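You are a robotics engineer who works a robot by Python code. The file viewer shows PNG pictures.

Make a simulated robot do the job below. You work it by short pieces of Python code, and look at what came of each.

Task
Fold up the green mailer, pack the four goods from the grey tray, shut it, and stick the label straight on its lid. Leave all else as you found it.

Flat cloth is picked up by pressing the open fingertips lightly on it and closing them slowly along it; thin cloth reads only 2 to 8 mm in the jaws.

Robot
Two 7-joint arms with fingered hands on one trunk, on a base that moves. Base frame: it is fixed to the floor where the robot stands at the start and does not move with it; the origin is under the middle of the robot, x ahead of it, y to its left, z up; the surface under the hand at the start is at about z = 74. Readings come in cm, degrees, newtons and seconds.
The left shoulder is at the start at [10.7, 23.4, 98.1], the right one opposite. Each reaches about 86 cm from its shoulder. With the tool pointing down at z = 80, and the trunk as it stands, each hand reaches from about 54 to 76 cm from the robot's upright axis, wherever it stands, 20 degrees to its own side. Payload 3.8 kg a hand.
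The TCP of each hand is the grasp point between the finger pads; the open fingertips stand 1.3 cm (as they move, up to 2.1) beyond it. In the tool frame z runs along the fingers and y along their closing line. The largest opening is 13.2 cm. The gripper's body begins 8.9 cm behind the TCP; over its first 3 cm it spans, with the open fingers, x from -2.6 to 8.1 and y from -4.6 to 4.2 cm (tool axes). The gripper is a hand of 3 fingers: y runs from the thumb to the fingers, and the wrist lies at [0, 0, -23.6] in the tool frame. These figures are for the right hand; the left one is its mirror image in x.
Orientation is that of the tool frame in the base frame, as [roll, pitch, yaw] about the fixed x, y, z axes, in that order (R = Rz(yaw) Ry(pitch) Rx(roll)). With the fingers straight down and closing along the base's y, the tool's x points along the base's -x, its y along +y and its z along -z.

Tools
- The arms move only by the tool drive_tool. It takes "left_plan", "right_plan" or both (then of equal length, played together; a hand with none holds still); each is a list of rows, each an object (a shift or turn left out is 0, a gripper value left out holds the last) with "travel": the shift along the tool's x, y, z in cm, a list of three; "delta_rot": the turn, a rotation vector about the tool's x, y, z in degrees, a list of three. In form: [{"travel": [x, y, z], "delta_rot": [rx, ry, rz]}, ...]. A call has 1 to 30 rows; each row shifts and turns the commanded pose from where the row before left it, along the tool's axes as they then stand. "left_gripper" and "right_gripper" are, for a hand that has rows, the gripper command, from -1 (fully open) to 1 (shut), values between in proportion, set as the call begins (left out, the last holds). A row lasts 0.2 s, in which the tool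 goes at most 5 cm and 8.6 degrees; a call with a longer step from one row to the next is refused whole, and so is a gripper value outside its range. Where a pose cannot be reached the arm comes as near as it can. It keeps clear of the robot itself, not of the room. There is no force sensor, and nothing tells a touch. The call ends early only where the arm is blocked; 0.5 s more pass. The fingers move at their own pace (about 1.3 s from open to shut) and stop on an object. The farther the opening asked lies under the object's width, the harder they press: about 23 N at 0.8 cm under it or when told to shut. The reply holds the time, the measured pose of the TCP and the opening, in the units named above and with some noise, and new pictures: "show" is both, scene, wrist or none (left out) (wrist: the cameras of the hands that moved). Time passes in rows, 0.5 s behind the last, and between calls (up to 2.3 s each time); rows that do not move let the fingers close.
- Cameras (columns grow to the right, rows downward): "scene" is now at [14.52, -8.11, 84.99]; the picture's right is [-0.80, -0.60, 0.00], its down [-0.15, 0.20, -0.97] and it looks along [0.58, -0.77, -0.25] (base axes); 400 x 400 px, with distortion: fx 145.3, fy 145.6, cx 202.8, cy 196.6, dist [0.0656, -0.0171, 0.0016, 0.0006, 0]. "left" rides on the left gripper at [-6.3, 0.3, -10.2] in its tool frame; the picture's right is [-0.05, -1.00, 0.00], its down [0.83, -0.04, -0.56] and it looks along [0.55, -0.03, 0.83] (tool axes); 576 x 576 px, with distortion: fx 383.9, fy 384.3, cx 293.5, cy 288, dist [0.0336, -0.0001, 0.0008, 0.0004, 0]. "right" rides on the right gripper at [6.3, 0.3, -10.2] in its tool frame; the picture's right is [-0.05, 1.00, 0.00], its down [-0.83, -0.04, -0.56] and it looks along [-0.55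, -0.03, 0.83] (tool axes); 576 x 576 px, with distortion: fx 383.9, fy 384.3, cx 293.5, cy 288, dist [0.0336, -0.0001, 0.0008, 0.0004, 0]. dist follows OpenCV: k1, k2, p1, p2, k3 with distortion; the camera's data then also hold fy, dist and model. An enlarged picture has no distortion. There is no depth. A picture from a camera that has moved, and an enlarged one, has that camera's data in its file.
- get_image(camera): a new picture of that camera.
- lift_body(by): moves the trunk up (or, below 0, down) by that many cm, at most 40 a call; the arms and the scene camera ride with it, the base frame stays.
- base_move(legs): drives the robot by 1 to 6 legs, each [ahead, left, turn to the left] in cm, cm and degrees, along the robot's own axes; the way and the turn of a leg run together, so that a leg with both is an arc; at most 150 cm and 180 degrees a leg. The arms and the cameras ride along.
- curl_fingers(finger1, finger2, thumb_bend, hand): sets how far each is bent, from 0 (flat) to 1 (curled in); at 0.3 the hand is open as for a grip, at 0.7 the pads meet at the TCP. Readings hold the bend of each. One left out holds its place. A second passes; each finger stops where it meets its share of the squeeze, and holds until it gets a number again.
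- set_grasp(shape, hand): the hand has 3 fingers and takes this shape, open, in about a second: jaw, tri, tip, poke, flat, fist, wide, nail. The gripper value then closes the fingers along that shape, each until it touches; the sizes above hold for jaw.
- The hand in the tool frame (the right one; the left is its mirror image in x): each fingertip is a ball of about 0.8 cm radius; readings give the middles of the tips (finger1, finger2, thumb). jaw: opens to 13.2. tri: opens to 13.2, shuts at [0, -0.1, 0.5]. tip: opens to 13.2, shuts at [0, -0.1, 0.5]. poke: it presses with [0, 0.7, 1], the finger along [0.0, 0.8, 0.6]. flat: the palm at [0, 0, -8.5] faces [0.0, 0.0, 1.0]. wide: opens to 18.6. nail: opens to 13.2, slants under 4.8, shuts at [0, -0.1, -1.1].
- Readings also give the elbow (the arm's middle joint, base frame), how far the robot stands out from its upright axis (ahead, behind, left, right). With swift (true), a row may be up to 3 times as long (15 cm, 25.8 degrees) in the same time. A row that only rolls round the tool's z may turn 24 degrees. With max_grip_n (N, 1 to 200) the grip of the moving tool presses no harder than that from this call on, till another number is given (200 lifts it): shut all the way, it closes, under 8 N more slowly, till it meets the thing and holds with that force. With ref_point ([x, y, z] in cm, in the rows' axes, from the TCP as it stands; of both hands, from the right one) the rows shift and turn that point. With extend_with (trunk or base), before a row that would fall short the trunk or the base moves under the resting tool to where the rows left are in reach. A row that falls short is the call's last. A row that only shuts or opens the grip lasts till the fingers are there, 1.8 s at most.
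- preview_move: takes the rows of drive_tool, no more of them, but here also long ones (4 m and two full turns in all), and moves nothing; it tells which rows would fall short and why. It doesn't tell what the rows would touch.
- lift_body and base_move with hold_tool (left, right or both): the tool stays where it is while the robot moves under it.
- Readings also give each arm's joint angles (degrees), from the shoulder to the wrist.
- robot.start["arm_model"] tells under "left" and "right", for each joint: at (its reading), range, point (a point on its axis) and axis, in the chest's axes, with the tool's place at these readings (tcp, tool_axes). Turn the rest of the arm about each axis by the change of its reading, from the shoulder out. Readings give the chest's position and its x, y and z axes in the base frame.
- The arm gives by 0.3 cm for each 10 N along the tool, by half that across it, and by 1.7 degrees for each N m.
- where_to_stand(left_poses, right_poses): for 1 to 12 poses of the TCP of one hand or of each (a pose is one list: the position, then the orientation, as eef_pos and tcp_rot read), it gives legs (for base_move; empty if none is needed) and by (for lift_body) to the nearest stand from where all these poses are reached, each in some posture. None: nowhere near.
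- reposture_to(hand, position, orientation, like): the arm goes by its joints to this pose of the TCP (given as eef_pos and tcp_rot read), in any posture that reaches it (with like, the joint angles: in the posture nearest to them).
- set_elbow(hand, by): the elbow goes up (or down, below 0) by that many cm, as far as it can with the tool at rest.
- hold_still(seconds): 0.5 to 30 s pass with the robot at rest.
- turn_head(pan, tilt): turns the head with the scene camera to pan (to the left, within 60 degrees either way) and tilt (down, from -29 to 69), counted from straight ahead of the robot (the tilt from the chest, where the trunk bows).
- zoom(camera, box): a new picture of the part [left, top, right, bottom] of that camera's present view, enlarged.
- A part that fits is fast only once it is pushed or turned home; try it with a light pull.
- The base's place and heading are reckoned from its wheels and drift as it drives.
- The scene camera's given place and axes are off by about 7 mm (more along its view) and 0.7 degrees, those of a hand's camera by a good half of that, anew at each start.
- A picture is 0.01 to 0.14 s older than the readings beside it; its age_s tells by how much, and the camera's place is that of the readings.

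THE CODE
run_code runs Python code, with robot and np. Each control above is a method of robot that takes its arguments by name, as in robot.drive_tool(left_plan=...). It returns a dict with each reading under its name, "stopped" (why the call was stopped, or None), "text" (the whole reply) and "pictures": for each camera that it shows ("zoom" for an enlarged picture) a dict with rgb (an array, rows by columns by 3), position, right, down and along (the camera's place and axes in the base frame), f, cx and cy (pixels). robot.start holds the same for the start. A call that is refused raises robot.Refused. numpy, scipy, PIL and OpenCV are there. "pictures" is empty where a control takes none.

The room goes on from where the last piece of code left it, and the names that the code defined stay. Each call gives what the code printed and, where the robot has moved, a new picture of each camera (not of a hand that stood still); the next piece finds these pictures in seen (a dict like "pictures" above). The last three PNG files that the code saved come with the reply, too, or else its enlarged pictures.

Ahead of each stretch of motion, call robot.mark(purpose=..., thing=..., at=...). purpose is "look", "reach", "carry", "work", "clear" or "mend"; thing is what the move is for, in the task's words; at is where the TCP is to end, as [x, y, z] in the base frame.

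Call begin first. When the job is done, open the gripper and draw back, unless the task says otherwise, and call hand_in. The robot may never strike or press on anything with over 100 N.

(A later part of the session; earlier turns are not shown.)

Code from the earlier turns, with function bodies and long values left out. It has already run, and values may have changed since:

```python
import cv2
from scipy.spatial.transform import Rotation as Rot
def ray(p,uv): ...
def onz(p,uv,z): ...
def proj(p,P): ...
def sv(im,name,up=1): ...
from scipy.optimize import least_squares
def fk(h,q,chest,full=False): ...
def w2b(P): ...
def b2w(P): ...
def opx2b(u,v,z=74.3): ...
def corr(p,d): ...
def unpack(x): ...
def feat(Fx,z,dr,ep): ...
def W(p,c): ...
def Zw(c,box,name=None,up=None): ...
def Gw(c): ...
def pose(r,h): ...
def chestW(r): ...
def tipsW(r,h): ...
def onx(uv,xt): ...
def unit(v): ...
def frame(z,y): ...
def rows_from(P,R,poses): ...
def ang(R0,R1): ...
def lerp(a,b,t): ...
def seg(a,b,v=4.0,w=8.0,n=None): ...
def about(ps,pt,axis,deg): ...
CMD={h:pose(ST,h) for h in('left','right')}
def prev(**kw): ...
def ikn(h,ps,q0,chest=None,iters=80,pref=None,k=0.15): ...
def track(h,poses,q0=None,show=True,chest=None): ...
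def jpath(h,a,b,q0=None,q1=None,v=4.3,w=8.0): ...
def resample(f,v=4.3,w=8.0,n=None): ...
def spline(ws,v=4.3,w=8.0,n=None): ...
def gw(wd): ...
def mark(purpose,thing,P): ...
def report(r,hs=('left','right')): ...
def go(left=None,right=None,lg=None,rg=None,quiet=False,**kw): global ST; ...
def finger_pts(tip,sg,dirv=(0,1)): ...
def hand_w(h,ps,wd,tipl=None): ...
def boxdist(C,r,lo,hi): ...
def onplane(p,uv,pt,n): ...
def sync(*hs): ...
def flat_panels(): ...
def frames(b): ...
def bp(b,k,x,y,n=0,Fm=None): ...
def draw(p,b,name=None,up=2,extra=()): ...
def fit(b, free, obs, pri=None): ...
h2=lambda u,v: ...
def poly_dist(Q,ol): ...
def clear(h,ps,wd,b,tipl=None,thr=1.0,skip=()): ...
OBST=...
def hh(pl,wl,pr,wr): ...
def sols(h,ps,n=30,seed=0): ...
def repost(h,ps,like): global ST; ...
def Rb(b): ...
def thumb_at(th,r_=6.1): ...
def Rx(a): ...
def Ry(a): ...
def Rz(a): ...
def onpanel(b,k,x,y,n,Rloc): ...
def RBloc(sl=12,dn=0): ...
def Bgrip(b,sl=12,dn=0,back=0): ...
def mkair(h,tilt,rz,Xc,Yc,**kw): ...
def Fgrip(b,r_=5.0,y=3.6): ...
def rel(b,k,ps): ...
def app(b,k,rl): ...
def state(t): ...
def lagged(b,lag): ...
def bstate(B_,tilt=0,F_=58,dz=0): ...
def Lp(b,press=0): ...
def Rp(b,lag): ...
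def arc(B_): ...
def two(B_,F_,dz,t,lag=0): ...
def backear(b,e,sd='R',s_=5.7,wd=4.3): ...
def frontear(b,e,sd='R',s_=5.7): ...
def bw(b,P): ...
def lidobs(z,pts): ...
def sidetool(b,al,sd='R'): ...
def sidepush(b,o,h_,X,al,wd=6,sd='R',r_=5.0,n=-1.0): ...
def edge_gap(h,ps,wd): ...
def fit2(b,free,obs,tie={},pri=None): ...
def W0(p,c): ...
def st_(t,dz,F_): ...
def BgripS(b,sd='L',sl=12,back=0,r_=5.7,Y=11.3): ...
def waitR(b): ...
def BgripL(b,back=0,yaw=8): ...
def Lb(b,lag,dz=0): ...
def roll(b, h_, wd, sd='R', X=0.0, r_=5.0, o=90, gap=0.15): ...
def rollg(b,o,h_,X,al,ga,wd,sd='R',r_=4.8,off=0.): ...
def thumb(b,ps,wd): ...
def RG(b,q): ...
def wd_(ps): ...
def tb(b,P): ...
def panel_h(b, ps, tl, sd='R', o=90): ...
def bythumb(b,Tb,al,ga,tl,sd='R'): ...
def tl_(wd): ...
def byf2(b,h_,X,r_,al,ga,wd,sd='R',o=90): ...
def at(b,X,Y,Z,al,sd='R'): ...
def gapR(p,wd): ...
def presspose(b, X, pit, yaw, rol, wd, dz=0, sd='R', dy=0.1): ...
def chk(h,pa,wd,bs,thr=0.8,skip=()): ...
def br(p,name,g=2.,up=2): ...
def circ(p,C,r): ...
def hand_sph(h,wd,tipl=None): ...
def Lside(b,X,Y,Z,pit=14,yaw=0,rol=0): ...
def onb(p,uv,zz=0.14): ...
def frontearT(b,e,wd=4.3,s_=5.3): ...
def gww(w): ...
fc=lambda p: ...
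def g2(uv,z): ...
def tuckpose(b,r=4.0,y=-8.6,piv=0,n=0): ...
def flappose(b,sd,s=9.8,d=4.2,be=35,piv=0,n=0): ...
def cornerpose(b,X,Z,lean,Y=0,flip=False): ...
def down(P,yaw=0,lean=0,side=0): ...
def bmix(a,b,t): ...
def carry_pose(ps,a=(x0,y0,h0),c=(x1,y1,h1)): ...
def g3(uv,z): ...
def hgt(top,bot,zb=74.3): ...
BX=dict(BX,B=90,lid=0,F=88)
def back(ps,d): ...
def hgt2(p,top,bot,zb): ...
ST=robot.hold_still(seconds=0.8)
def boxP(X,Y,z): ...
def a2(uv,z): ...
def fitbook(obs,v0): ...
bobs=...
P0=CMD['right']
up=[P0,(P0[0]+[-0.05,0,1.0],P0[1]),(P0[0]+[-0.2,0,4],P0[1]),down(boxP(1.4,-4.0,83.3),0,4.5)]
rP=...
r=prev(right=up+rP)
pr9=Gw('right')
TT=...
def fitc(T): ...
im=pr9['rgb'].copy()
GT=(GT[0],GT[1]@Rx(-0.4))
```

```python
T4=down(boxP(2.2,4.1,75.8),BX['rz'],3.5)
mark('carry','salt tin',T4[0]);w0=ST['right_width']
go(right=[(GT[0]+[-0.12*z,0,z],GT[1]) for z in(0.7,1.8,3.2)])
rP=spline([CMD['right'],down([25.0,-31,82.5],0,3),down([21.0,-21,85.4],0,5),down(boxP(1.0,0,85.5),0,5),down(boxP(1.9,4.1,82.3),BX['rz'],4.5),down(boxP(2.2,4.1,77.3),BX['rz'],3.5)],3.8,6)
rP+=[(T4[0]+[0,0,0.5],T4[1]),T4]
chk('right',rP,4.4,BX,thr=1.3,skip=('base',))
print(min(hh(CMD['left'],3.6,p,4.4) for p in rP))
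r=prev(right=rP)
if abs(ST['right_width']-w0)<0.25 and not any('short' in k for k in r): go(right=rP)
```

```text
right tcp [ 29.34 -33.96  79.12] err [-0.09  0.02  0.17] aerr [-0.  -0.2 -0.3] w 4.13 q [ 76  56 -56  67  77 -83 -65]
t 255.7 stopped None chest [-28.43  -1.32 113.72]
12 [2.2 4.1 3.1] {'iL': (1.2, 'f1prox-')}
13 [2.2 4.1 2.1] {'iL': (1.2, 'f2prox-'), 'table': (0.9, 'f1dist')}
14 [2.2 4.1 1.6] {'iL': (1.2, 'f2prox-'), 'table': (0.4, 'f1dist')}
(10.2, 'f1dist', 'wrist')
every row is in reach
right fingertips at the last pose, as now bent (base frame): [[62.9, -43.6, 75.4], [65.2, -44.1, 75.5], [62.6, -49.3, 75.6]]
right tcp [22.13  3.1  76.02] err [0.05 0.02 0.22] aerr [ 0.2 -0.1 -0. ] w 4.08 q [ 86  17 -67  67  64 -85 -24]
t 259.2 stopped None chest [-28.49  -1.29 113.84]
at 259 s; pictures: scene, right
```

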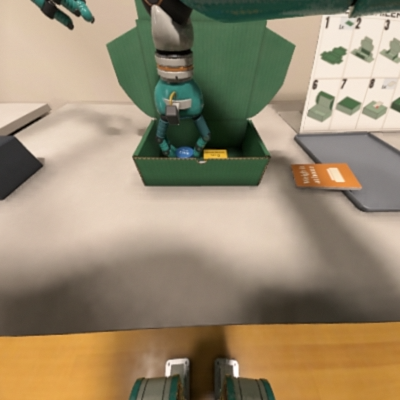

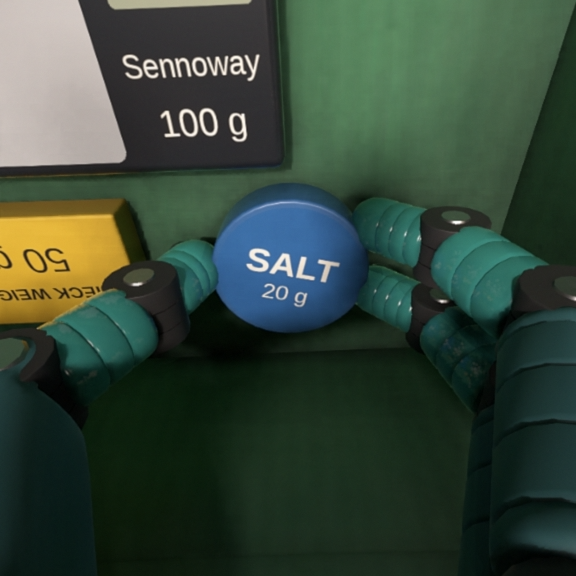

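```python
def fitbook2(obs,v0):
    def mk(v): return Rz(v[2])@Rx(-v[3])@Ry(-v[4]),np.array([v[0],v[1],v[5]])
    def rs(v):
        R,t=mk(v)
        o=[np.cross(ray(p,uv)[0],R@np.array(L)+t-p['position']) for p,uv,L in obs]
        o.append([2*((R@np.array([-3.7,0,0])+t)[2]-74.0)])
        for x in(-3.7,3.7):
            a=R@np.array([x,0,0])+t;d=R@np.array([0,-1,0]);s=(-29.15-a[1])/d[1];o.append([1.0*((a+s*d)[2]-75.3)])
        return np.concatenate(o)
    so=least_squares(rs,v0);print(so.x,np.abs(so.fun).max());return mk(so.x)
RB,tB=fitbook2(bobs,[15.2,-22.3,-12.6,10,2,74.1])
def bookgrasp(s=4.7,n=0.3,tilt=-3):
    R=RB@Rx(-tilt)@frame([0,0,-1],[-1,0,0]);return (RB@np.array([0,-s,n])+tB-R[:,2]*0.47,R)
GB=bookgrasp()
for t in tl_(7.0):
    P=GB[0]+GB[1]@t;print(P,(P-tB)@RB)
sync('right');P0=CMD['right']
up=[P0,(P0[0]+[-0.05,0,1.0],P0[1]),(P0[0]+[-0.2,0,4],P0[1]),down(boxP(1.2,3.6,83.5),0,4.5)]
HB=back(GB,1.8)
rP=spline([up[-1],(boxP(-0.3,0,86),lerp(up[-1],GB,0.15)[1]),(np.array([16.5,-13,86.3]),lerp(up[-1],GB,0.55)[1]),(np.array([14.8,-24.5,82]),lerp(up[-1],GB,0.92)[1]),back(GB,3.2)],4.2,8)+[HB]
chk('right',up,5.2,BX,thr=1.0,skip=('base',));chk('right',rP,8.8,BX,thr=1.0,skip=('base',))
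r=prev(right=up+rP);_=track('right',(up+rP)[1::3])
```

```text
[ 15.17 -22.27 -12.19   9.67   1.96  74.12] 0.06904971834794082
[  9.72 -27.03  75.14] [-4.32 -5.9   0.18]
[ 10.22 -24.7   74.86] [-4.32 -3.5   0.3 ]
[ 18.47 -27.63  75.4 ] [ 4.37 -4.7   0.35]
0 [2.3 4.1 1.9] {'iL': (1.0, 'f1prox-'), 'table': (0.7, 'f1dist')}
1 [2.2 4.1 2.9] {'iL': (1.0, 'f1prox-')}
every row is in reach
right fingertips at the last pose, as now bent (base frame): [[45.0, -73.0, 77.0], [45.9, -70.8, 76.8], [50.5, -74.4, 77.2]]
[22.1  3.1 77. ] [ 89  18 -70  68  68 -84 -23] e0.0 elb [  6. -23. 104.] wr [ 21.   3. 101.]
[20.   0.2 85.6] [ 99  30 -75  85  81 -86 -23] e0.0 elb [  8. -28. 111.] wr [ 19.   0. 109.]
[17.5 -8.5 86.3] [100  45 -80  99  86 -83 -46] e0.0 elb [  7. -35. 114.] wr [ 17.  -8. 110.]
[ 15.8 -18.2  85.4] [ 98  60 -83 109  86 -81 -74] e0.0 elb [  3. -43. 116.] wr [ 16. -16. 109.]
[ 14.2 -26.3  78.8] [  90   67  -88  111   79  -74 -102] e0.0 elb [ -0. -47. 114.] wr [ 14. -23. 102.]
at 259 s; pictures: scene
```

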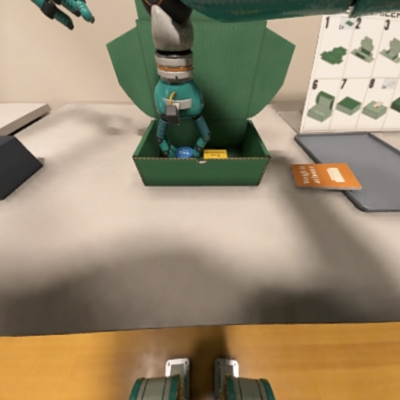

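```python
mark('clear','salt tin',up[-1][0]);go(right=up,rg=gw(5.1),quiet=True)
mark('mend','booklet',HB[0]);go(right=rP,rg=gw(8.8))
print(tipsW(ST,'right'))
```

```text
right tcp [ 14.23 -26.4   77.41] err [ 0.06  0.07 -0.05] aerr [-0.2 -0.  -0.2] w 8.43 q [  72   64  -67  110   70  -86 -106]
t 263.8 stopped None chest [-28.38  -1.25 113.82]
[[  8.89 -26.53  76.98]
 [  9.38 -24.23  76.5 ]
 [ 19.49 -27.59  77.22]]
at 264 s; pictures: scene, right
```

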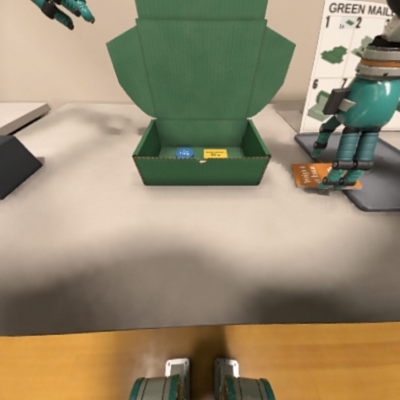

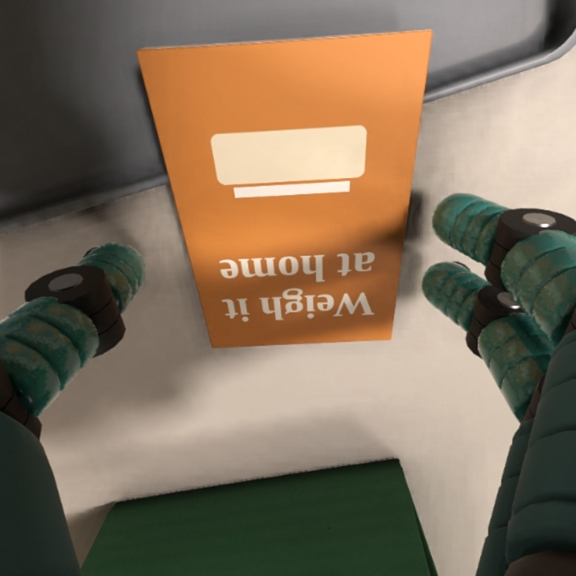

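```python
pr10=Gw('right')
ob2=[(pr10,(137,50),(3.7,-10.5,0.6)),(pr10,(432,29),(-3.7,-10.5,0.6)),(pr10,(390,339),(-3.7,0,0.6)),(pr10,(212,347),(3.7,0,0.6))]
def pnp(obs,R0,t0):
    def mk(v): return R0@Rot.from_rotvec(np.radians(v[:3])).as_matrix(),t0+v[3:]
    def rs(v):
        R,t=mk(v);return np.concatenate([np.cross(ray(p,uv)[0],R@np.array(L)+t-p['position']) for p,uv,L in obs])
    so=least_squares(rs,np.zeros(6));print(so.x,np.abs(so.fun).max());return mk(so.x)
Ra,ta=pnp(ob2,RB,tB);Rb_,tb_=pnp(ob2+bobs,RB,tB)
for R_,t_ in((RB,tB),(Ra,ta),(Rb_,tb_)): print([R_@np.array(L)+t_ for L in [(-3.7,-3.5,0.6),(-3.7,-5.9,0.6),(3.7,-4.7,0.6),(-3.7,0,0)]])
print('rim',[onz(pr10,uv,75.3)[0] for uv in [(163,176),(0,220),(424,95),(520,62)]])
```

```text
[ 0.62  0.04  0.31 -0.28  0.18  0.09] 0.017293529420592868
[ 0.14  0.32  0.23 -0.23  0.18  0.15] 0.08154143748910814
[array([ 10.83, -24.77,  75.17]), array([ 10.33, -27.09,  75.58]), array([ 17.82, -27.45,  75.63]), array([ 11.56, -21.51,  74.  ])]
[array([ 10.56, -24.63,  75.23]), array([ 10.08, -26.95,  75.61]), array([ 17.57, -27.27,  75.66]), array([ 11.27, -21.34,  74.09])]
[array([ 10.61, -24.61,  75.34]), array([ 10.12, -26.92,  75.74]), array([ 17.61, -27.26,  75.74]), array([ 11.32, -21.33,  74.17])]
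rim [array([ 17.54, -29.72,  75.3 ]), array([ 23.57, -29.69,  75.3 ]), array([  9.19, -29.93,  75.3 ]), array([  6.61, -30.05,  75.3 ])]
at 264 s; pictures: none, as the robot has not moved
```

```python
RB,tB=Ra,ta
GB=bookgrasp(4.8,0.33,-4.5);GB=(GB[0],GB[1]@Rx(-0.6))
sync('right')
go(right=seg(CMD['right'],GB,n=3));T=tipsW(ST,'right');print(T,(T-tB)@RB)
```

```text
right tcp [ 13.75 -26.6   75.81] err [-0.17  0.03  0.05] aerr [ 0.  -0.2 -0. ] w 8.43 q [  70   65  -66  109   70  -82 -108]
t 264.8 stopped None chest [-28.39  -1.28 113.82]
[[  8.41 -26.75  75.38]
 [  8.87 -24.43  75.  ]
 [ 19.01 -27.75  75.56]] [[-5.38 -6.01  0.4 ]
 [-5.4  -3.61  0.4 ]
 [ 5.21 -4.85  0.43]]
at 265 s; pictures: scene, right
```

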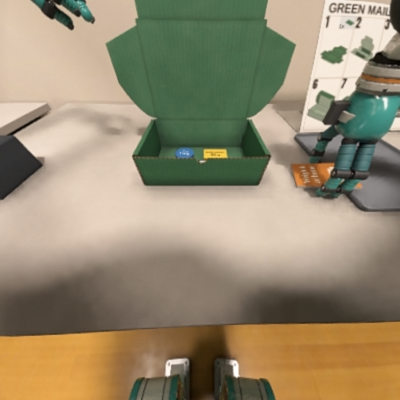

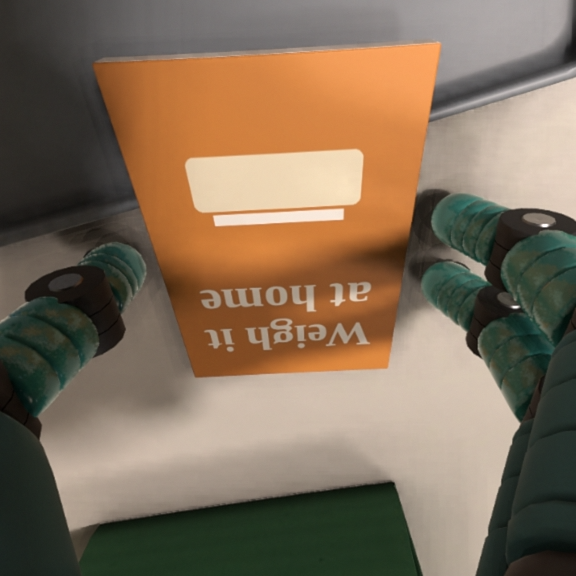

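```python
GB=(GB[0]+[0.08,0,-0.22],Rz(-12)@Rx(2.0)@Rz(12)@GB[1])
go(right=[GB],rg=gw(6.2),max_grip_n=12);T=tipsW(ST,'right');print(T,(T-tB)@RB)
pA=Gw('right')
if 6.6<ST['right_width']<7.6:
    mark('carry','booklet',GB[0]+[0,0,3.2])
    go(right=[(GB[0]+[0,0,z],GB[1]) for z in(0.5,1.2,2.2,3.2)])
    sv(pA['rgb'],'before.png',1)
    pa2=Zw('scene',(285,125,375,215),'a.png',2)
```

```text
right tcp [ 13.95 -26.5   75.75] err [-0.04  0.13  0.21] aerr [0.3 0.4 0. ] w 7.52 q [  69   65  -66  109   71  -80 -109]
t 265.5 stopped None chest [-28.39  -1.28 113.82]
[[  9.44 -26.8   75.24]
 [ 10.02 -24.47  75.11]
 [ 18.42 -27.34  75.39]] [[-4.37 -5.83  0.26]
 [-4.27 -3.44  0.5 ]
 [ 4.54 -4.55  0.32]]
right tcp [ 13.89 -26.67  78.9 ] err [-0.11 -0.03  0.16] aerr [0.2 0.3 0. ] w 6.82 q [  71   68  -64  112   74  -83 -109]
t 266.7 stopped None chest [-28.39  -1.27 113.82]
at 267 s; pictures: scene, right, before.png, a.png
```

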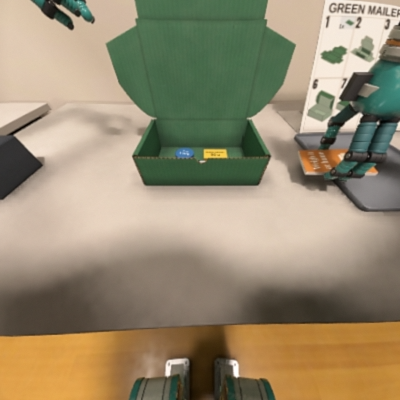

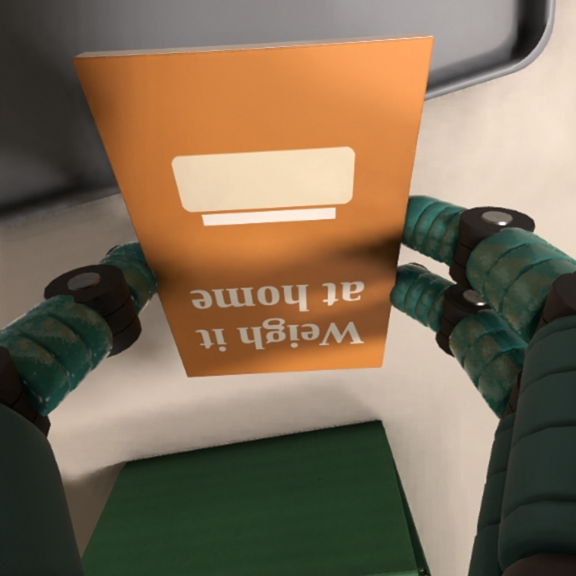

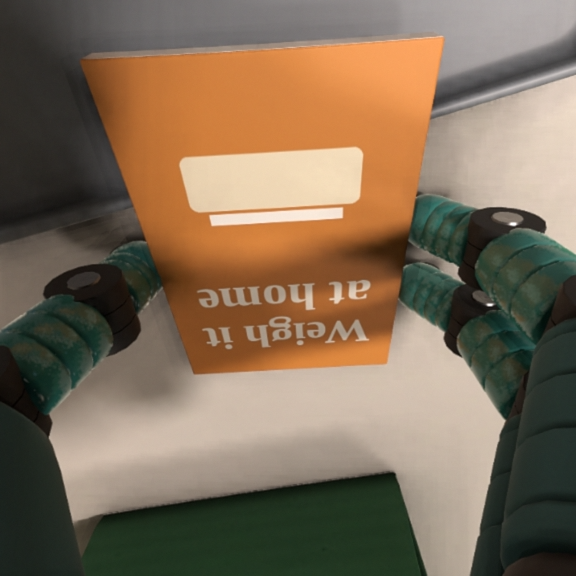

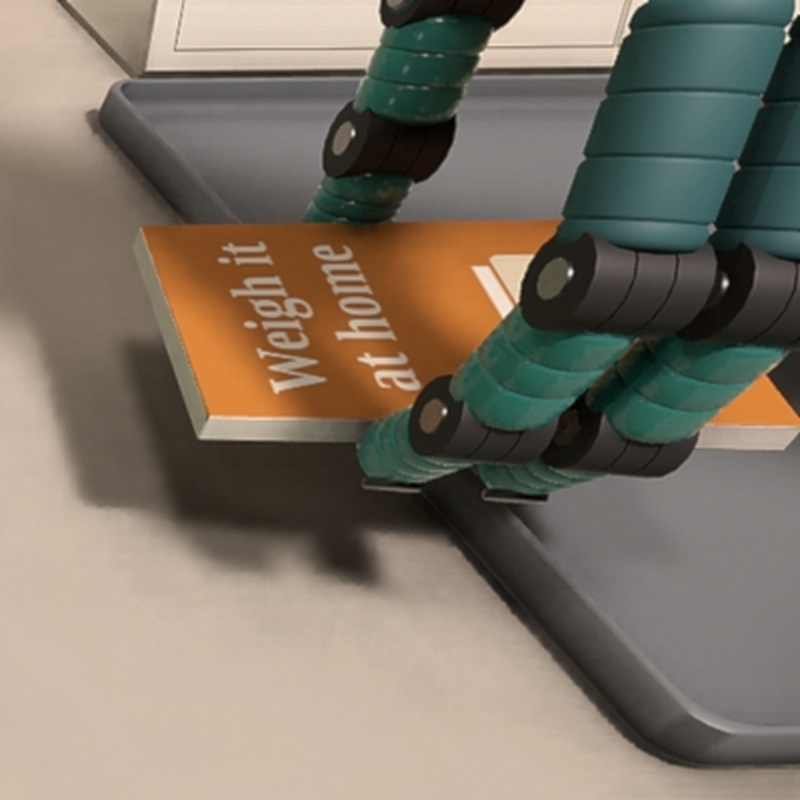

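```python
pr11=Gw('right');Pt,Rt=pose(ST,'right')
Rh,th_=pnp([(pr11,(74,57),(3.7,-10.5,0.6)),(pr11,(433,36),(-3.7,-10.5,0.6)),(pr11,(382,367),(-3.7,0,0.6)),(pr11,(188,376),(3.7,0,0.6))],RB,tB+[0,0,3])
print((tipsW(ST,'right')-th_)@Rh)
cen=Rh@np.array([0,-5.25,0.3])+th_
relP=Rh.T@(Pt-cen);relR=Rh.T@Rt
Rgoal=Rb(BX)@Rz(-90)
def bookpose(P,Rg): return (np.array(P)+Rg@relP,Rg@relR)
T5=bookpose(boxP(-0.2,0,76.75),Rgoal);print(T5)
sync('right');P0=CMD['right']
rP=spline([P0,(np.array([14.8,-24,83.5]),lerp(P0,T5,0.1)[1]),(np.array([16.3,-14,86.2]),lerp(P0,T5,0.55)[1]),(boxP(-0.4,-2,85.6),lerp(P0,T5,0.97)[1]),(T5[0]+[0,0,5.5],T5[1]),(T5[0]+[0,0,1.2],T5[1])],3.6,7)+[T5]
chk('right',rP,7.0,BX,thr=1.3,skip=('base',))
for p in rP:
    Rg=p[1]@relR.T;c=p[0]-Rg@relP;K=tb(BX,np.array([c+Rg@np.array([x,y,-0.3]) for x in(-3.7,3.7) for y in(-5.25,5.25)]));print(np.round(K.min(0),1),np.round(K.max(0),1))
r=prev(right=rP)
```

```text
[ 1.49  0.41  0.2   0.38 -0.05  0.53] 0.0032592524472346285
[[-4.33 -5.93 -0.06]
 [-4.36 -3.57  0.1 ]
 [ 4.11 -4.7   0.09]]
(array([20.11, -0.6 , 77.  ]), array([[-1.  ,  0.  ,  0.09],
       [ 0.  ,  1.  ,  0.01],
       [-0.09,  0.01, -1.  ]]))
[-10.2 -30.8   6.6] [ -0.2 -18.7   8.2]
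[-10.2 -29.    8.6] [  0.7 -16.6  10. ]
[-10.3 -27.3   9.5] [  1.3 -14.6  10.8]
[-10.4 -25.5  10.2] [  1.8 -12.7  11.4]
[-10.4 -23.5  10.7] [  2.1 -10.8  11.8]
[-10.3 -21.4  11. ] [ 2.5 -9.  12. ]
[-10.1 -19.   11.1] [ 2.8 -7.1 11.9]
[ -9.5 -16.5  11.2] [ 3.2 -5.2 11.8]
[ -8.7 -13.8  11.2] [ 3.7 -3.2 11.7]
[ -7.8 -10.9  11.1] [ 4.1 -1.3 11.4]
[-6.8 -8.1 11. ] [ 4.5  0.5 11.1]
[-5.8 -5.1 10.1] [ 4.8  2.6 10.2]
[-5.5 -3.7  7. ] [5.1 3.7 7. ]
[-5.5 -3.7  3.5] [5.1 3.7 3.5]
[-5.5 -3.7  2.3] [5.1 3.7 2.3]
every row is in reach
right fingertips at the last pose, as now bent (base frame): [[60.3, -45.5, 76.3], [62.6, -46.1, 76.5], [59.3, -54.1, 76.4]]
at 267 s; pictures: scene
```

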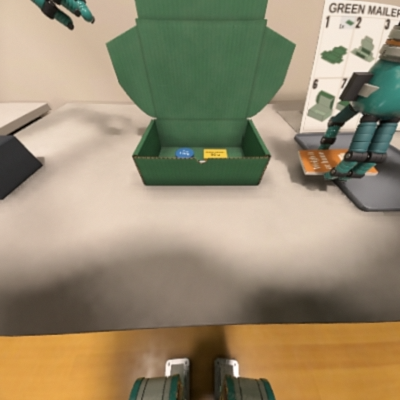

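```python
T5=bookpose(boxP(-0.2,0,77.2),Rgoal)
rP=spline([P0,(np.array([14.8,-24,83.5]),lerp(P0,T5,0.1)[1]),(np.array([16.3,-14,86.0]),lerp(P0,T5,0.55)[1]),(boxP(-0.4,-2,85.4),lerp(P0,T5,0.97)[1]),(T5[0]+[0,0,5.0],T5[1]),(T5[0]+[0,0,1.2],T5[1])],3.6,7)+[T5]
mark('carry','booklet',T5[0]);go(right=rP)
```

```text
right tcp [20.02 -0.49 77.43] err [-0.09  0.11 -0.02] aerr [-0.  -0.2  0. ] w 6.16 q [ 83  26 -67  83  63 -87 -18]
t 270.1 stopped None chest [-28.39  -1.27 113.81]
at 270 s; pictures: scene, right
```

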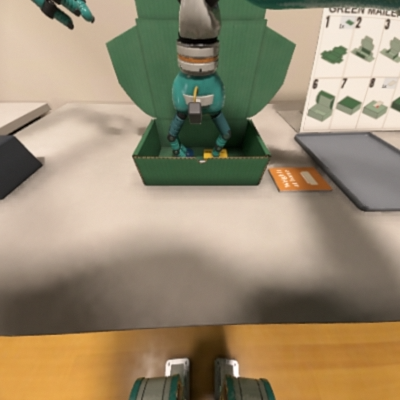

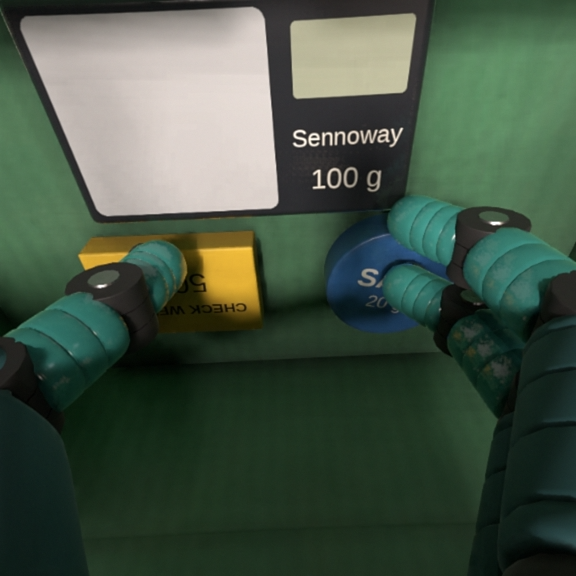

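```python
pa=Zw('scene',(255,135,345,225),'a.png',2)
```

```text
at 270 s; pictures: a.png
```

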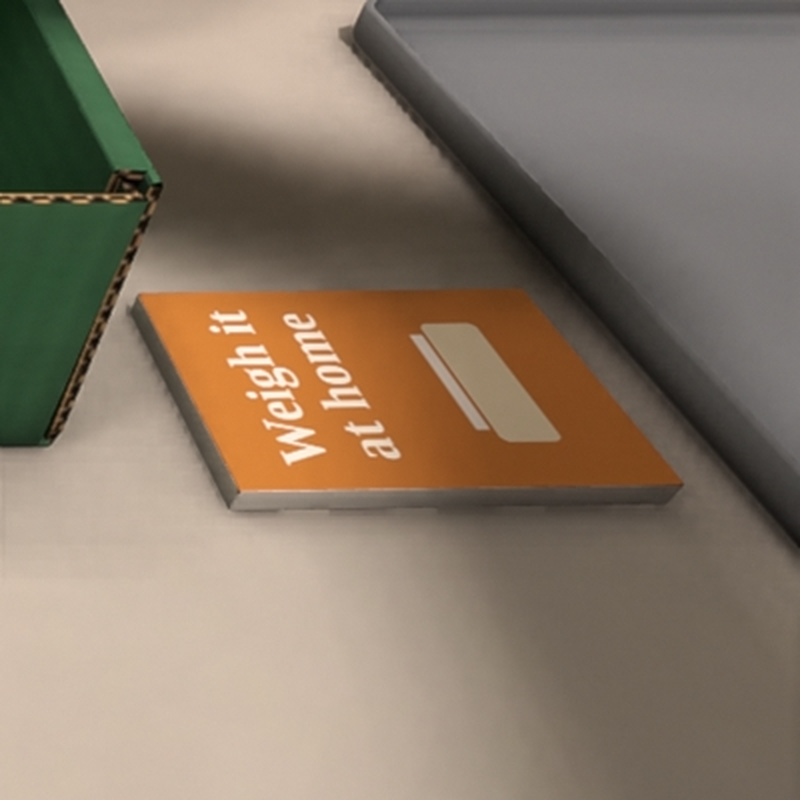

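```python
A=np.array([a2(uv,74.6) for uv in [(140,294),(525,289),(684,484),(240,491)]]);print(A,A.mean(0),[round(np.linalg.norm(A[i]-A[(i+1)%4]),2) for i in range(4)])
print('box corner',a2((50,445),74.0),'tray',a2((620,350),74.0),a2((795,545),74.0))
```

```text
[[ 17.5  -17.25  74.6 ]
 [ 17.75 -27.78  74.6 ]
 [ 10.38 -27.89  74.6 ]
 [ 10.13 -17.39  74.6 ]] [ 13.94 -22.58  74.6 ] [np.float64(10.54), np.float64(7.37), np.float64(10.5), np.float64(7.37)]
box corner [ 12.28 -13.67  74.  ] tray [ 15.92 -29.75  74.  ] [  9.   -30.06  74.  ]
at 270 s; pictures: none, as the robot has not moved
```

```python
pS=Gw('scene');pe=Zw('scene',(240,260,400,400),'e.png',2)
def pinchpose(P,az,pit,rol=0):
    a=np.radians(pit);return (np.array(P,float),Rz(az)@frame([np.cos(a),0,-np.sin(a)],[np.sin(a),0,np.cos(a)])@Rz(rol))
def presspose(Pf,az,tilt=3,lean=0):
    # Pf: middle between the two finger-ball centres, jaw fully open; az: direction of tool y (0 = +X)
    R=Rz(az)@frame([0,0,-1],[1,0,0])@Rx(tilt)@Ry(lean);return (np.array(Pf,float)-R@np.array([0,7.4,0.5]),R)
q0=np.array(ST['right_joint angles'])
for Y in(-28,-36,-44):
    for az in(30,60,90):
        ps=presspose([-7.5,Y,75.4],az);q,e=ikn('right',ps,[50,90,-50,130,80,-80,0]);print('press',Y,az,np.round(q).astype(int),'e%.1f'%e)
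    for az in(0,30,50):
        ps=pinchpose([-11.5,Y,74.3],az,15);q,e=ikn('right',ps,[0,60,-50,120,40,-60,30]);pts=fk('right',q,chestW(ST),True)[2];print('pinch',Y,az,np.round(q).astype(int),'e%.1f'%e,np.round(pts[3]),np.round(pts[5]))
```

```text
press -28 30 [  3  87 -28 144  50 -79  41] e8.3
press -28 60 [ 10  94 -33 144  54 -70   9] e4.9
press -28 90 [ 22  95 -42 144  57 -68 -23] e1.2
pinch -28 0 [-52   1  -5 123 -26  22  28] e0.0 [-57. -23. 100.] [-34. -28.  80.]
pinch -28 30 [-44  38  -8 119 -12  29  27] e0.0 [-52. -43. 102.] [-31. -39.  80.]
pinch -28 50 [-32  66 -22 114   8  38  14] e0.0 [-40. -54. 105.] [-26. -45.  80.]
press -36 30 [  4 114 -41 144  52 -44  39] e2.9
press -36 60 [ 14 115 -49 142  58 -43   1] e0.0
press -36 90 [ 21 112 -50 138  64 -45 -35] e0.0
pinch -36 0 [-48   1  11 120 -43  29  55] e0.0 [-56. -24.  98.] [-34. -36.  80.]
pinch -36 30 [-44  45  -1 110  -5  39  30] e0.0 [-50. -46. 104.] [-31. -47.  80.]
pinch -36 50 [-32  74 -22 102  14  52  15] e0.0 [-38. -56. 108.] [-26. -53.  80.]
press -44 30 [ 16 122 -62 137  63 -27  20] e0.0
press -44 60 [ 20 121 -62 131  72 -28 -20] e0.0
press -44 90 [ 26 118 -63 126  78 -33 -56] e0.0
pinch -44 0 [-44   9  21 113 -38  32  60] e0.0 [-55. -29.  97.] [-34. -44.  80.]
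pinch -44 30 [-43  55   0  98   5  50  29] e0.0 [-47. -50. 106.] [-31. -55.  80.]
pinch -44 50 [-28  78 -26  87  17  67  18] e0.0 [-35. -57. 109.] [-26. -61.  80.]
at 270 s; pictures: e.png
```

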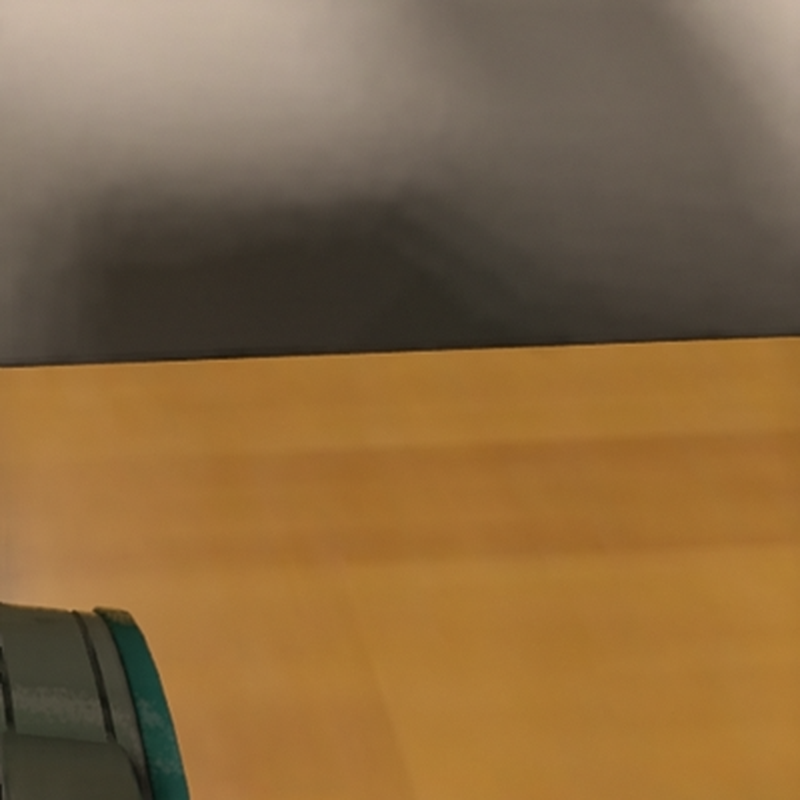

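```python
E=np.array([onz(pe,h2(*uv),74.0)[0] for uv in [(2,367),(400,351),(798,336)]]);print(E)
ke=np.polyfit(E[:,1],E[:,0],1);print(ke,np.polyval(ke,-38))
BK=np.array([13.94,-22.58]);off=np.array([1.5,-0.5])
def pp(c,z,az=90,tilt=6): return presspose([c[0]+off[0],c[1]+off[1],z],az,tilt)
sync('right');P0=CMD['right']
PR0=pp(BK,75.45)
up=[(P0[0]+[0,0,2.5],P0[1]),down(boxP(0,0,83.3),0,3)]
rP=up+spline([up[-1],down(boxP(-0.8,-5,85.5),0,2),(np.array([16.5,-20,85.5]),lerp(up[-1],PR0,0.6)[1]),(PR0[0]+[0,0,6],PR0[1]),(PR0[0]+[0,0,1.0],PR0[1])],4.2,8)+[PR0]
chk('right',rP,[8,10,12]+[13.2]*(len(rP)-3),BX,thr=1.0,skip=('base',))
print([PR0[0]+PR0[1]@t for t in tl_(13.2)])
xe=np.polyval(ke,-38)
sl=spline([pp(BK,75.25),pp([4,-22.3],75.25),pp([-1.5,-24.5],75.25),pp([-4.5,-33],75.25),pp([xe+2.0,-38],75.25)],3.0,8)
r=prev(right=rP);_=track('right',(rP+sl)[1::2])
```

```text
[[-10.5   -5.57  74.  ]
 [-10.23 -15.13  74.  ]
 [ -9.96 -24.93  74.  ]]
[ -0.03 -10.66] -9.595484058708681
11 [ -4.5 -29.4   2.6] {'table': (0.7, 'f1dist'), 'tray': (0.8, 'thdist'), 'goods': (0.9, 'thdist')}
[array([ 14.24, -23.06,  75.42]), array([ 16.64, -23.06,  75.42]), array([ 15.44, -37.86,  77.08])]
every row is in reach
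right fingertips at the last pose, as now bent (base frame): [[48.2, -73.4, 75.8], [50.5, -74.0, 75.8], [47.3, -81.3, 76.7]]
[19.9 -1.  83.3] [ 94  31 -73  86  77 -86 -16] e0.0 elb [  8. -29. 109.] wr [ 19.  -1. 107.]
[18.7 -8.4 85.5] [ 97  45 -77  97  84 -84 -17] e0.0 elb [  6. -36. 113.] wr [ 18.  -8. 109.]
[ 17.1 -16.2  85.5] [ 96  57 -80 106  86 -82 -20] e0.0 elb [  4. -42. 114.] wr [ 17. -15. 109.]
[ 16.  -24.1  85.1] [ 93  68 -80 111  85 -81 -27] e0.0 elb [ -0. -47. 115.] wr [ 16. -22. 109.]
[ 15.4 -30.4  81.7] [ 88  74 -82 109  83 -76 -33] e0.0 elb [ -3. -49. 115.] wr [ 15. -28. 105.]
[ 15.4 -30.4  76.7] [ 84  71 -85 106  78 -72 -33] e0.0 elb [ -2. -49. 112.] wr [ 15. -28. 100.]
[  9.8 -30.1  76.5] [ 82  75 -86 118  73 -71 -25] e0.0 elb [ -4. -51. 113.] wr [ 10. -28. 100.]
[  4.2 -30.3  76.5] [ 79  80 -87 130  68 -71 -17] e0.0 elb [ -7. -52. 113.] wr [  4. -28. 100.]
[ -0.5 -33.   76.5] [ 75  88 -89 138  63 -68 -16] e0.0 elb [-11. -54. 115.] wr [ -1. -31. 100.]
[ -2.2 -38.4  76.5] [ 72  98 -91 137  63 -61 -25] e0.0 elb [-15. -56. 118.] wr [ -2. -36. 100.]
[ -4.5 -43.5  76.5] [ 68 107 -94 136  63 -53 -34] e0.0 elb [-19. -56. 121.] wr [ -4. -41. 100.]
at 270 s; pictures: scene
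```

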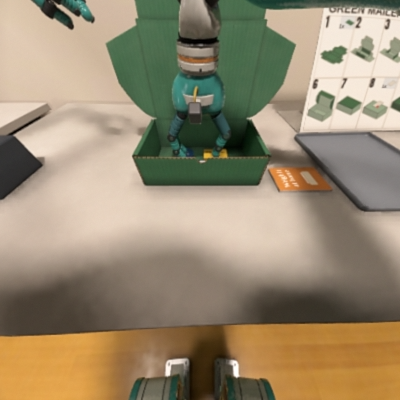

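```python
PR0=pp(BK,75.15)
rP=rP[:-1]+[PR0]
mark('mend','booklet',PR0[0]);go(right=rP,rg=-1,max_grip_n=200)
print(tipsW(ST,'right'))
```

```text
right tcp [ 15.8  -30.55  76.73] err [ 0.36 -0.16  0.31] aerr [ 0.2 -0.3  0.3] w 13.18 q [ 65  66 -58 105  70 -85 -38]
t 272.9 stopped None chest [-28.47  -1.28 113.83]
[[ 14.59 -23.22  75.51]
 [ 17.   -23.29  75.47]
 [ 15.82 -38.05  77.06]]
at 273 s; pictures: scene, right
```

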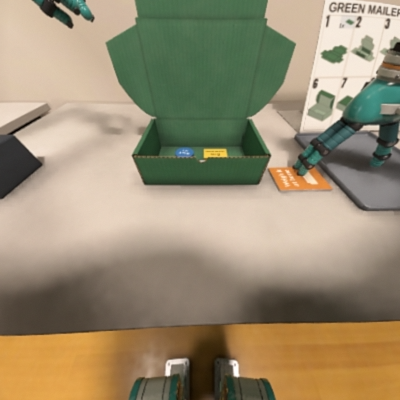

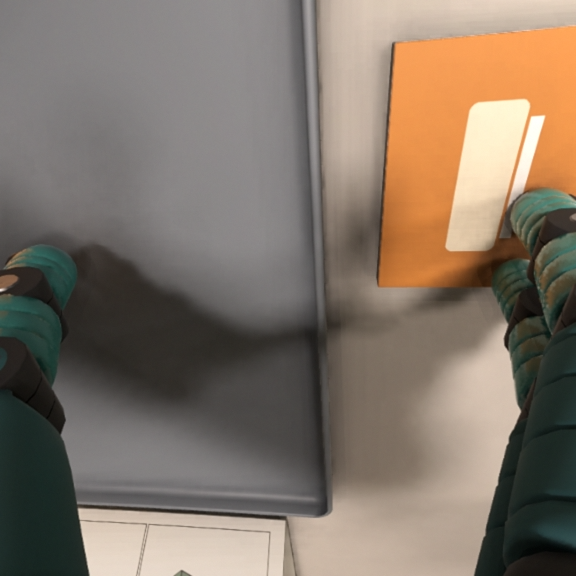

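```python
pr12=Gw('right');print([onz(pr12,uv,74.6)[0] for uv in [(395,42),(378,286)]])
dz=74.75
P1=pp(BK+[-0.35,0],dz)
mark('mend','booklet',pp([1,-22.6],dz)[0])
go(right=[P1]);print(tipsW(ST,'right'))
```

```text
[array([ 10.05, -27.63,  74.6 ]), array([ 17.48, -27.44,  74.6 ])]
right tcp [ 15.69 -30.52  76.44] err [ 0.6  -0.14  0.42] aerr [ 1.1 -0.6  0. ] w 13.16 q [ 64  67 -58 106  70 -84 -38]
t 273.6 stopped None chest [-28.46  -1.27 113.83]
[[ 14.52 -23.17  75.33]
 [ 16.94 -23.25  75.3 ]
 [ 15.67 -38.03  76.65]]
at 274 s; pictures: scene
```

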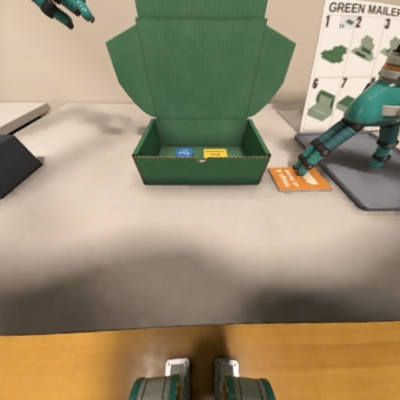

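```python
off=np.array([1.55,-0.5])
sl=spline([CMD['right'],pp([8,-22.4],dz),pp([2.5,-22.6],dz),pp([-0.5,-24],dz)],2.6,8)
go(right=sl);print(tipsW(ST,'right'))
```

```text
right tcp [  1.34 -31.53  76.44] err [0.29 0.27 0.42] aerr [ 1.7 -0.6 -0.4] w 13.16 q [ 52  82 -59 134  64 -78 -22]
t 275.3 stopped None chest [-28.47  -1.23 113.87]
[[  0.23 -24.05  75.44]
 [  2.56 -24.13  75.48]
 [  1.27 -39.04  76.57]]
at 275 s; pictures: scene, right
```

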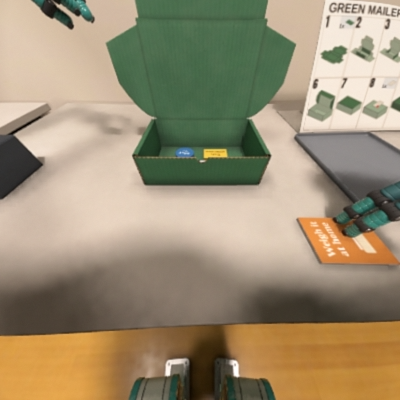

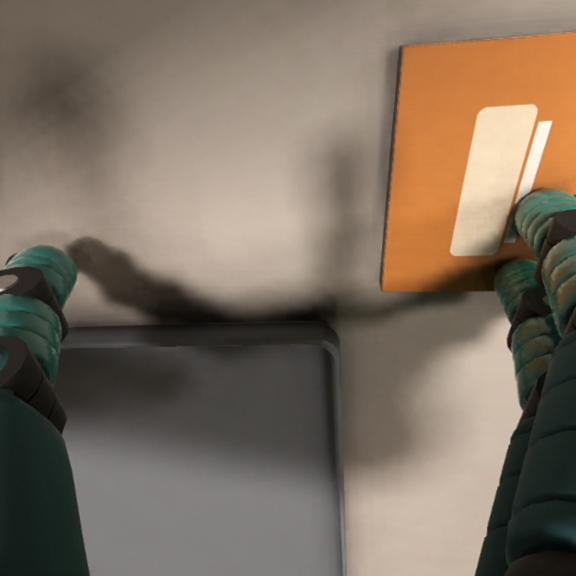

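```python
sl=spline([CMD['right'],pp([-2.6,-28.5],dz),pp([-5.2,-35],dz),pp([xe+0.85,-38.6],dz)],2.6,8)
r=prev(right=sl)
if not any('short' in k for k in r):
    mark('mend','booklet',sl[-1][0]);go(right=sl);print(tipsW(ST,'right'))
```

```text
every row is in reach
right fingertips at the last pose, as now bent (base frame): [[23.1, -79.6, 74.8], [25.4, -80.3, 74.7], [20.4, -94.4, 76.4]]
right tcp [ -6.52 -45.98  76.4 ] err [0.67 0.43 0.38] aerr [ 1.8 -0.6 -0.4] w 13.19 q [ 34 113 -64 134  66 -43 -39]
t 277.1 stopped None chest [-28.35  -1.26 113.88]
[[ -7.72 -38.72  75.29]
 [ -5.26 -38.77  75.26]
 [ -6.59 -53.49  76.52]]
at 277 s; pictures: scene, right
```

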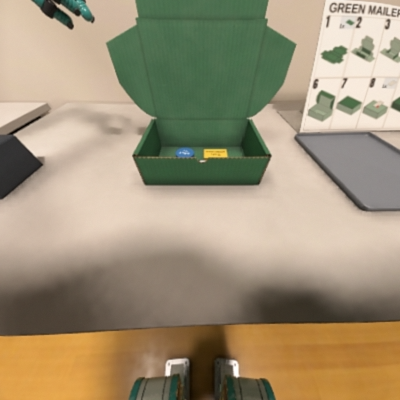

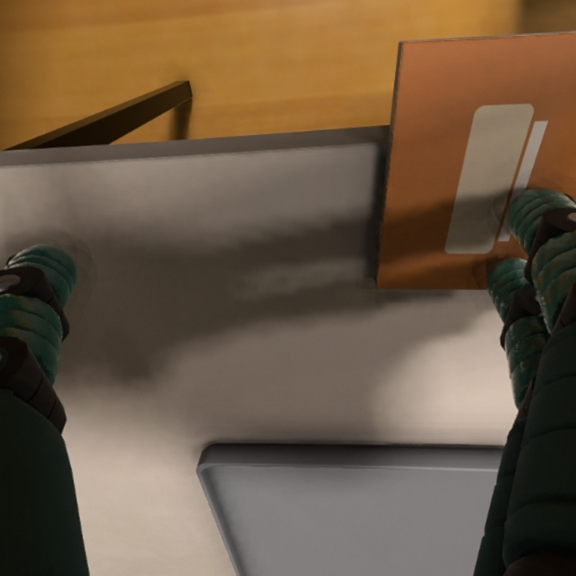

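```python
pr13=Gw('right')
cA,cB=[onz(pr13,uv,74.6)[0] for uv in [(402,41),(378,288)]];print(cA,cB,np.linalg.norm(cA-cB),onz(pr13,(574,33),74.6))
print('top edge',[onz(pr13,uv,74.0)[0] for uv in [(378,142),(200,154),(5,165)]],'low edge',[onz(pr13,uv,71.0)[0] for uv in [(385,126),(5,150)]])
```

```text
[-12.16 -42.97  74.6 ] [ -4.73 -43.01  74.6 ] 7.424937058121712 [[-12.04 -39.    74.6 ]]
top edge [array([ -9.64, -43.29,  74.  ]), array([ -9.5 , -48.79,  74.  ]), array([ -9.32, -55.29,  74.  ])] low edge [array([ -9.42, -42.69,  71.  ]), array([ -9.05, -57.56,  71.  ])]
at 277 s; pictures: none, as the robot has not moved
```

```python
OBST[:]=[o for o in OBST if o[0] not in('table','goods','book')]+[('table',[-9.8,-78,71],[60,54,74]),('book',[-12.7,-43,74],[-5.2,-32.5,74.6])]
Pm=pose(ST,'right')
def tip2tcp(P,R,dz_=0.47): return (np.array(P,float)-R[:,2]*dz_,R)
for az,pit in((0,10),(15,12),(25,12)):
    print('az',az)
    PN=tip2tcp([-11.4,-37.75,74.42],pinchpose([0,0,0],az,pit)[1]);PB=back(PN,3.2)
    s0=(Pm[0]+[-0.6,0,0],Pm[1]);s1=(s0[0]+[0,0,2.5],Pm[1])
    path=spline([s1,(np.array([-9,-44,82.5]),lerp(Pm,PN,0.3)[1]),(np.array([-14,-41,81]),lerp(Pm,PN,0.65)[1]),(PB[0]+[-1.8,-0.3,2.3],lerp(Pm,PN,0.93)[1]),PB],3.5,8)
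    ws=list(np.clip(13.2-0.8*np.arange(len(path)),4,20))
    chk('right',path,ws,BX,thr=1.0)
    qs=track('right',path,show=False);print(np.round(qs).astype(int))
```

```text
az 0
[[  33  124  -66  139   71  -30  -39]
 [  34  129  -72  140   70  -20  -36]
 [  37  132  -80  141   66  -10  -32]
 [  47  134  -94  142   59   -4  -26]
 [  62  135 -111  142   54    0  -24]
 [  72  138 -126  141   59    5  -32]
 [  57  132 -124  140   79   24  -50]
 [  33  123 -112  139   84   45  -52]
 [  21  116 -107  138   84   58  -53]
 [  14  110 -105  136   84   68  -52]
 [  10  102 -104  133   83   77  -52]
 [   6   95 -102  130   82   85  -51]
 [  -1   87  -94  126   81   89  -49]
 [ -10   80  -83  121   80   90  -46]
 [ -14   72  -72  116   79   87  -41]]
az 15
[[  34  124  -66  138   74  -30  -42]
 [  34  129  -71  139   79  -19  -46]
 [  35  132  -77  139   92   -9  -58]
 [  55  134  -99  139  110   -9  -80]
 [  74  137 -119  138  124  -11  -98]
 [  90  145 -135  137  131  -15 -108]
 [  96  147 -144  135  145  -17 -125]
 [ 100  147 -147  132  163  -20 -143]
 [ 105  147 -147  131  164  -24 -152]
 [ 109  147 -147  129  164  -28 -157]
 [ 114  147 -147  127  164  -32 -163]
 [ 118  147 -147  125  164  -37 -169]
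 [ 123  147 -147  123  164  -40 -172]
 [ 130  147 -147  124  164  -40 -172]]
az 25
[[  34  125  -66  138   76  -30  -44]
 [  34  129  -71  138   86  -19  -53]
 [  41  132  -82  138  108  -12  -75]
 [  64  134 -106  137  121  -14  -93]
 [  81  139 -124  136  131  -17 -106]
 [  94  146 -138  133  137  -22 -115]
 [  98  147 -146  131  151  -24 -131]
 [ 101  147 -147  128  164  -28 -147]
 [ 107  147 -147  126  164  -32 -151]
 [ 112  147 -147  123  164  -37 -155]
 [ 117  147 -147  121  164  -41 -159]
 [ 122  147 -147  118  164  -45 -163]
 [ 129  147 -147  117  164  -45 -166]]
at 277 s; pictures: none, as the robot has not moved
```

```python
ch=chestW(ST);qc=np.array(ST['right_joint angles'])
PN=tip2tcp([-11.4,-37.75,74.42],pinchpose([0,0,0],5,10)[1]);PB=back(PN,3.2)
s1=(Pm[0]+[-0.6,0,4.0],Pm[1]);q1,_=ikn('right',s1,qc);print(np.round(q1))
PA=(PB[0]+[-2.0,0,3.5],PB[1])
for seed in ([-48,5,11,120,-43,29,55],[-45,25,-15,120,-10,35,20],[-40,40,-35,120,20,45,0],[-48,5,11,120,137,-29,-125]):
    q2,e=ikn('right',PA,seed);print('target',np.round(q2),round(e,2))
    ps=[fk('right',q1+(q2-q1)*t,ch) for t in np.linspace(0,1,9)]
    print(np.round([p[0] for p in ps],1).tolist())
    chk('right',ps,8.0,BX,thr=1.5)
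```

```text
[ 28. 122. -56. 138.  73. -40. -43.]
target [-52.  -4.  24. 118. -42.  51.  59.] 0.0
[[-7.1, -46.0, 80.4], [-1.7, -36.0, 76.0], [2.2, -26.8, 75.9], [5.0, -21.9, 79.0], [6.3, -22.2, 82.5], [5.0, -26.3, 84.5], [0.6, -31.5, 84.1], [-6.8, -35.8, 81.8], [-17.0, -38.1, 78.6]]
1 [-21.6 -34.9   1.8] {'table': (-0.4, 'thdist')}
2 [-17.8 -25.7   1.8] {'table': (-0.8, 'thdist')}
3 [-15.  -20.8   4.8] {'table': (-0.0, 'thdist')}
7 [-26.8 -34.8   7.7] {'table': (1.3, 'thmid'), 'book': (0.3, 'thprox')}
target [-57.  17.   8. 117.  -9.  40.  30.] 0.0
[[-7.1, -46.0, 80.4], [-4.3, -38.1, 75.4], [-2.6, -30.5, 73.2], [-1.3, -25.3, 73.4], [-0.5, -23.7, 74.8], [-1.0, -25.6, 76.3], [-3.7, -29.7, 77.3], [-9.2, -34.4, 77.9], [-17.0, -38.1, 78.6]]
1 [-24.3 -37.    1.3] {'table': (-0.7, 'thdist'), 'book': (-0.0, 'thdist')}
2 [-22.5 -29.4  -1. ] {'table': (-0.9, 'thmid'), 'book': (-0.3, 'thprox')}
3 [-21.2 -24.2  -0.8] {'table': (-1.0, 'thprox'), 'book': (-0.7, 'thprox')}
4 [-20.4 -22.6   0.7] {'table': (-1.0, 'thprox'), 'book': (1.3, 'palm')}
5 [-20.9 -24.5   2.2] {'table': (-1.0, 'thprox'), 'book': (0.6, 'palm')}
6 [-23.7 -28.6   3.2] {'table': (-1.0, 'thprox'), 'book': (-1.0, 'thprox')}
7 [-29.1 -33.3   3.7] {'table': (-0.8, 'thdist'), 'book': (0.2, 'thdist')}
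target [-40.  71. -44. 118.  66.  73. -34.] 0.0
[[-7.1, -46.0, 80.4], [-7.2, -40.8, 76.4], [-7.5, -36.0, 73.8], [-8.0, -32.3, 72.7], [-8.4, -30.2, 72.6], [-9.1, -29.9, 73.3], [-10.5, -31.3, 74.6], [-13.0, -34.3, 76.3], [-17.0, -38.1, 78.6]]
1 [-27.1 -39.7   2.2] {'table': (0.3, 'thdist'), 'book': (1.2, 'f1dist')}
2 [-27.5 -35.   -0.3] {'table': (-0.9, 'thmid'), 'book': (-0.9, 'thmid')}
3 [-27.9 -31.3  -1.4] {'table': (-0.9, 'thmid'), 'book': (-1.0, 'thprox')}
4 [-28.4 -29.1  -1.5] {'table': (0.5, 'thmid'), 'book': (-0.9, 'thprox')}
5 [-29.1 -28.8  -0.8] {'table': (1.2, 'thdist'), 'book': (1.2, 'thprox')}
6 [-30.4 -30.3   0.4] {'table': (1.3, 'thdist')}
target [ -47.  -12.   33.  118.  127.  -58. -112.] 0.0
[[-7.1, -46.0, 80.4], [-7.9, -36.0, 75.5], [-8.8, -26.6, 73.9], [-8.4, -19.4, 75.0], [-6.7, -16.2, 77.3], [-4.7, -17.5, 79.2], [-4.5, -22.9, 79.7], [-8.3, -30.6, 79.0], [-17.0, -38.1, 78.6]]
1 [-27.9 -34.9   1.4] {'table': (-0.7, 'thdist'), 'book': (-0.8, 'thdist')}
2 [-28.7 -25.5  -0.2] {'table': (-0.9, 'thmid'), 'book': (-0.9, 'thmid')}
3 [-28.3 -18.4   0.9] {'table': (-0.9, 'thmid')}
4 [-26.6 -15.1   3.2] {'table': (-0.9, 'thmid')}
5 [-24.6 -16.4   5.1] {'table': (-0.4, 'thdist')}
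6 [-24.5 -21.8   5.6] {'table': (-0.3, 'thprox')}
7 [-28.2 -29.5   4.9] {'table': (-0.8, 'thdist'), 'book': (-0.8, 'thmid')}
at 277 s; pictures: none, as the robot has not moved
```

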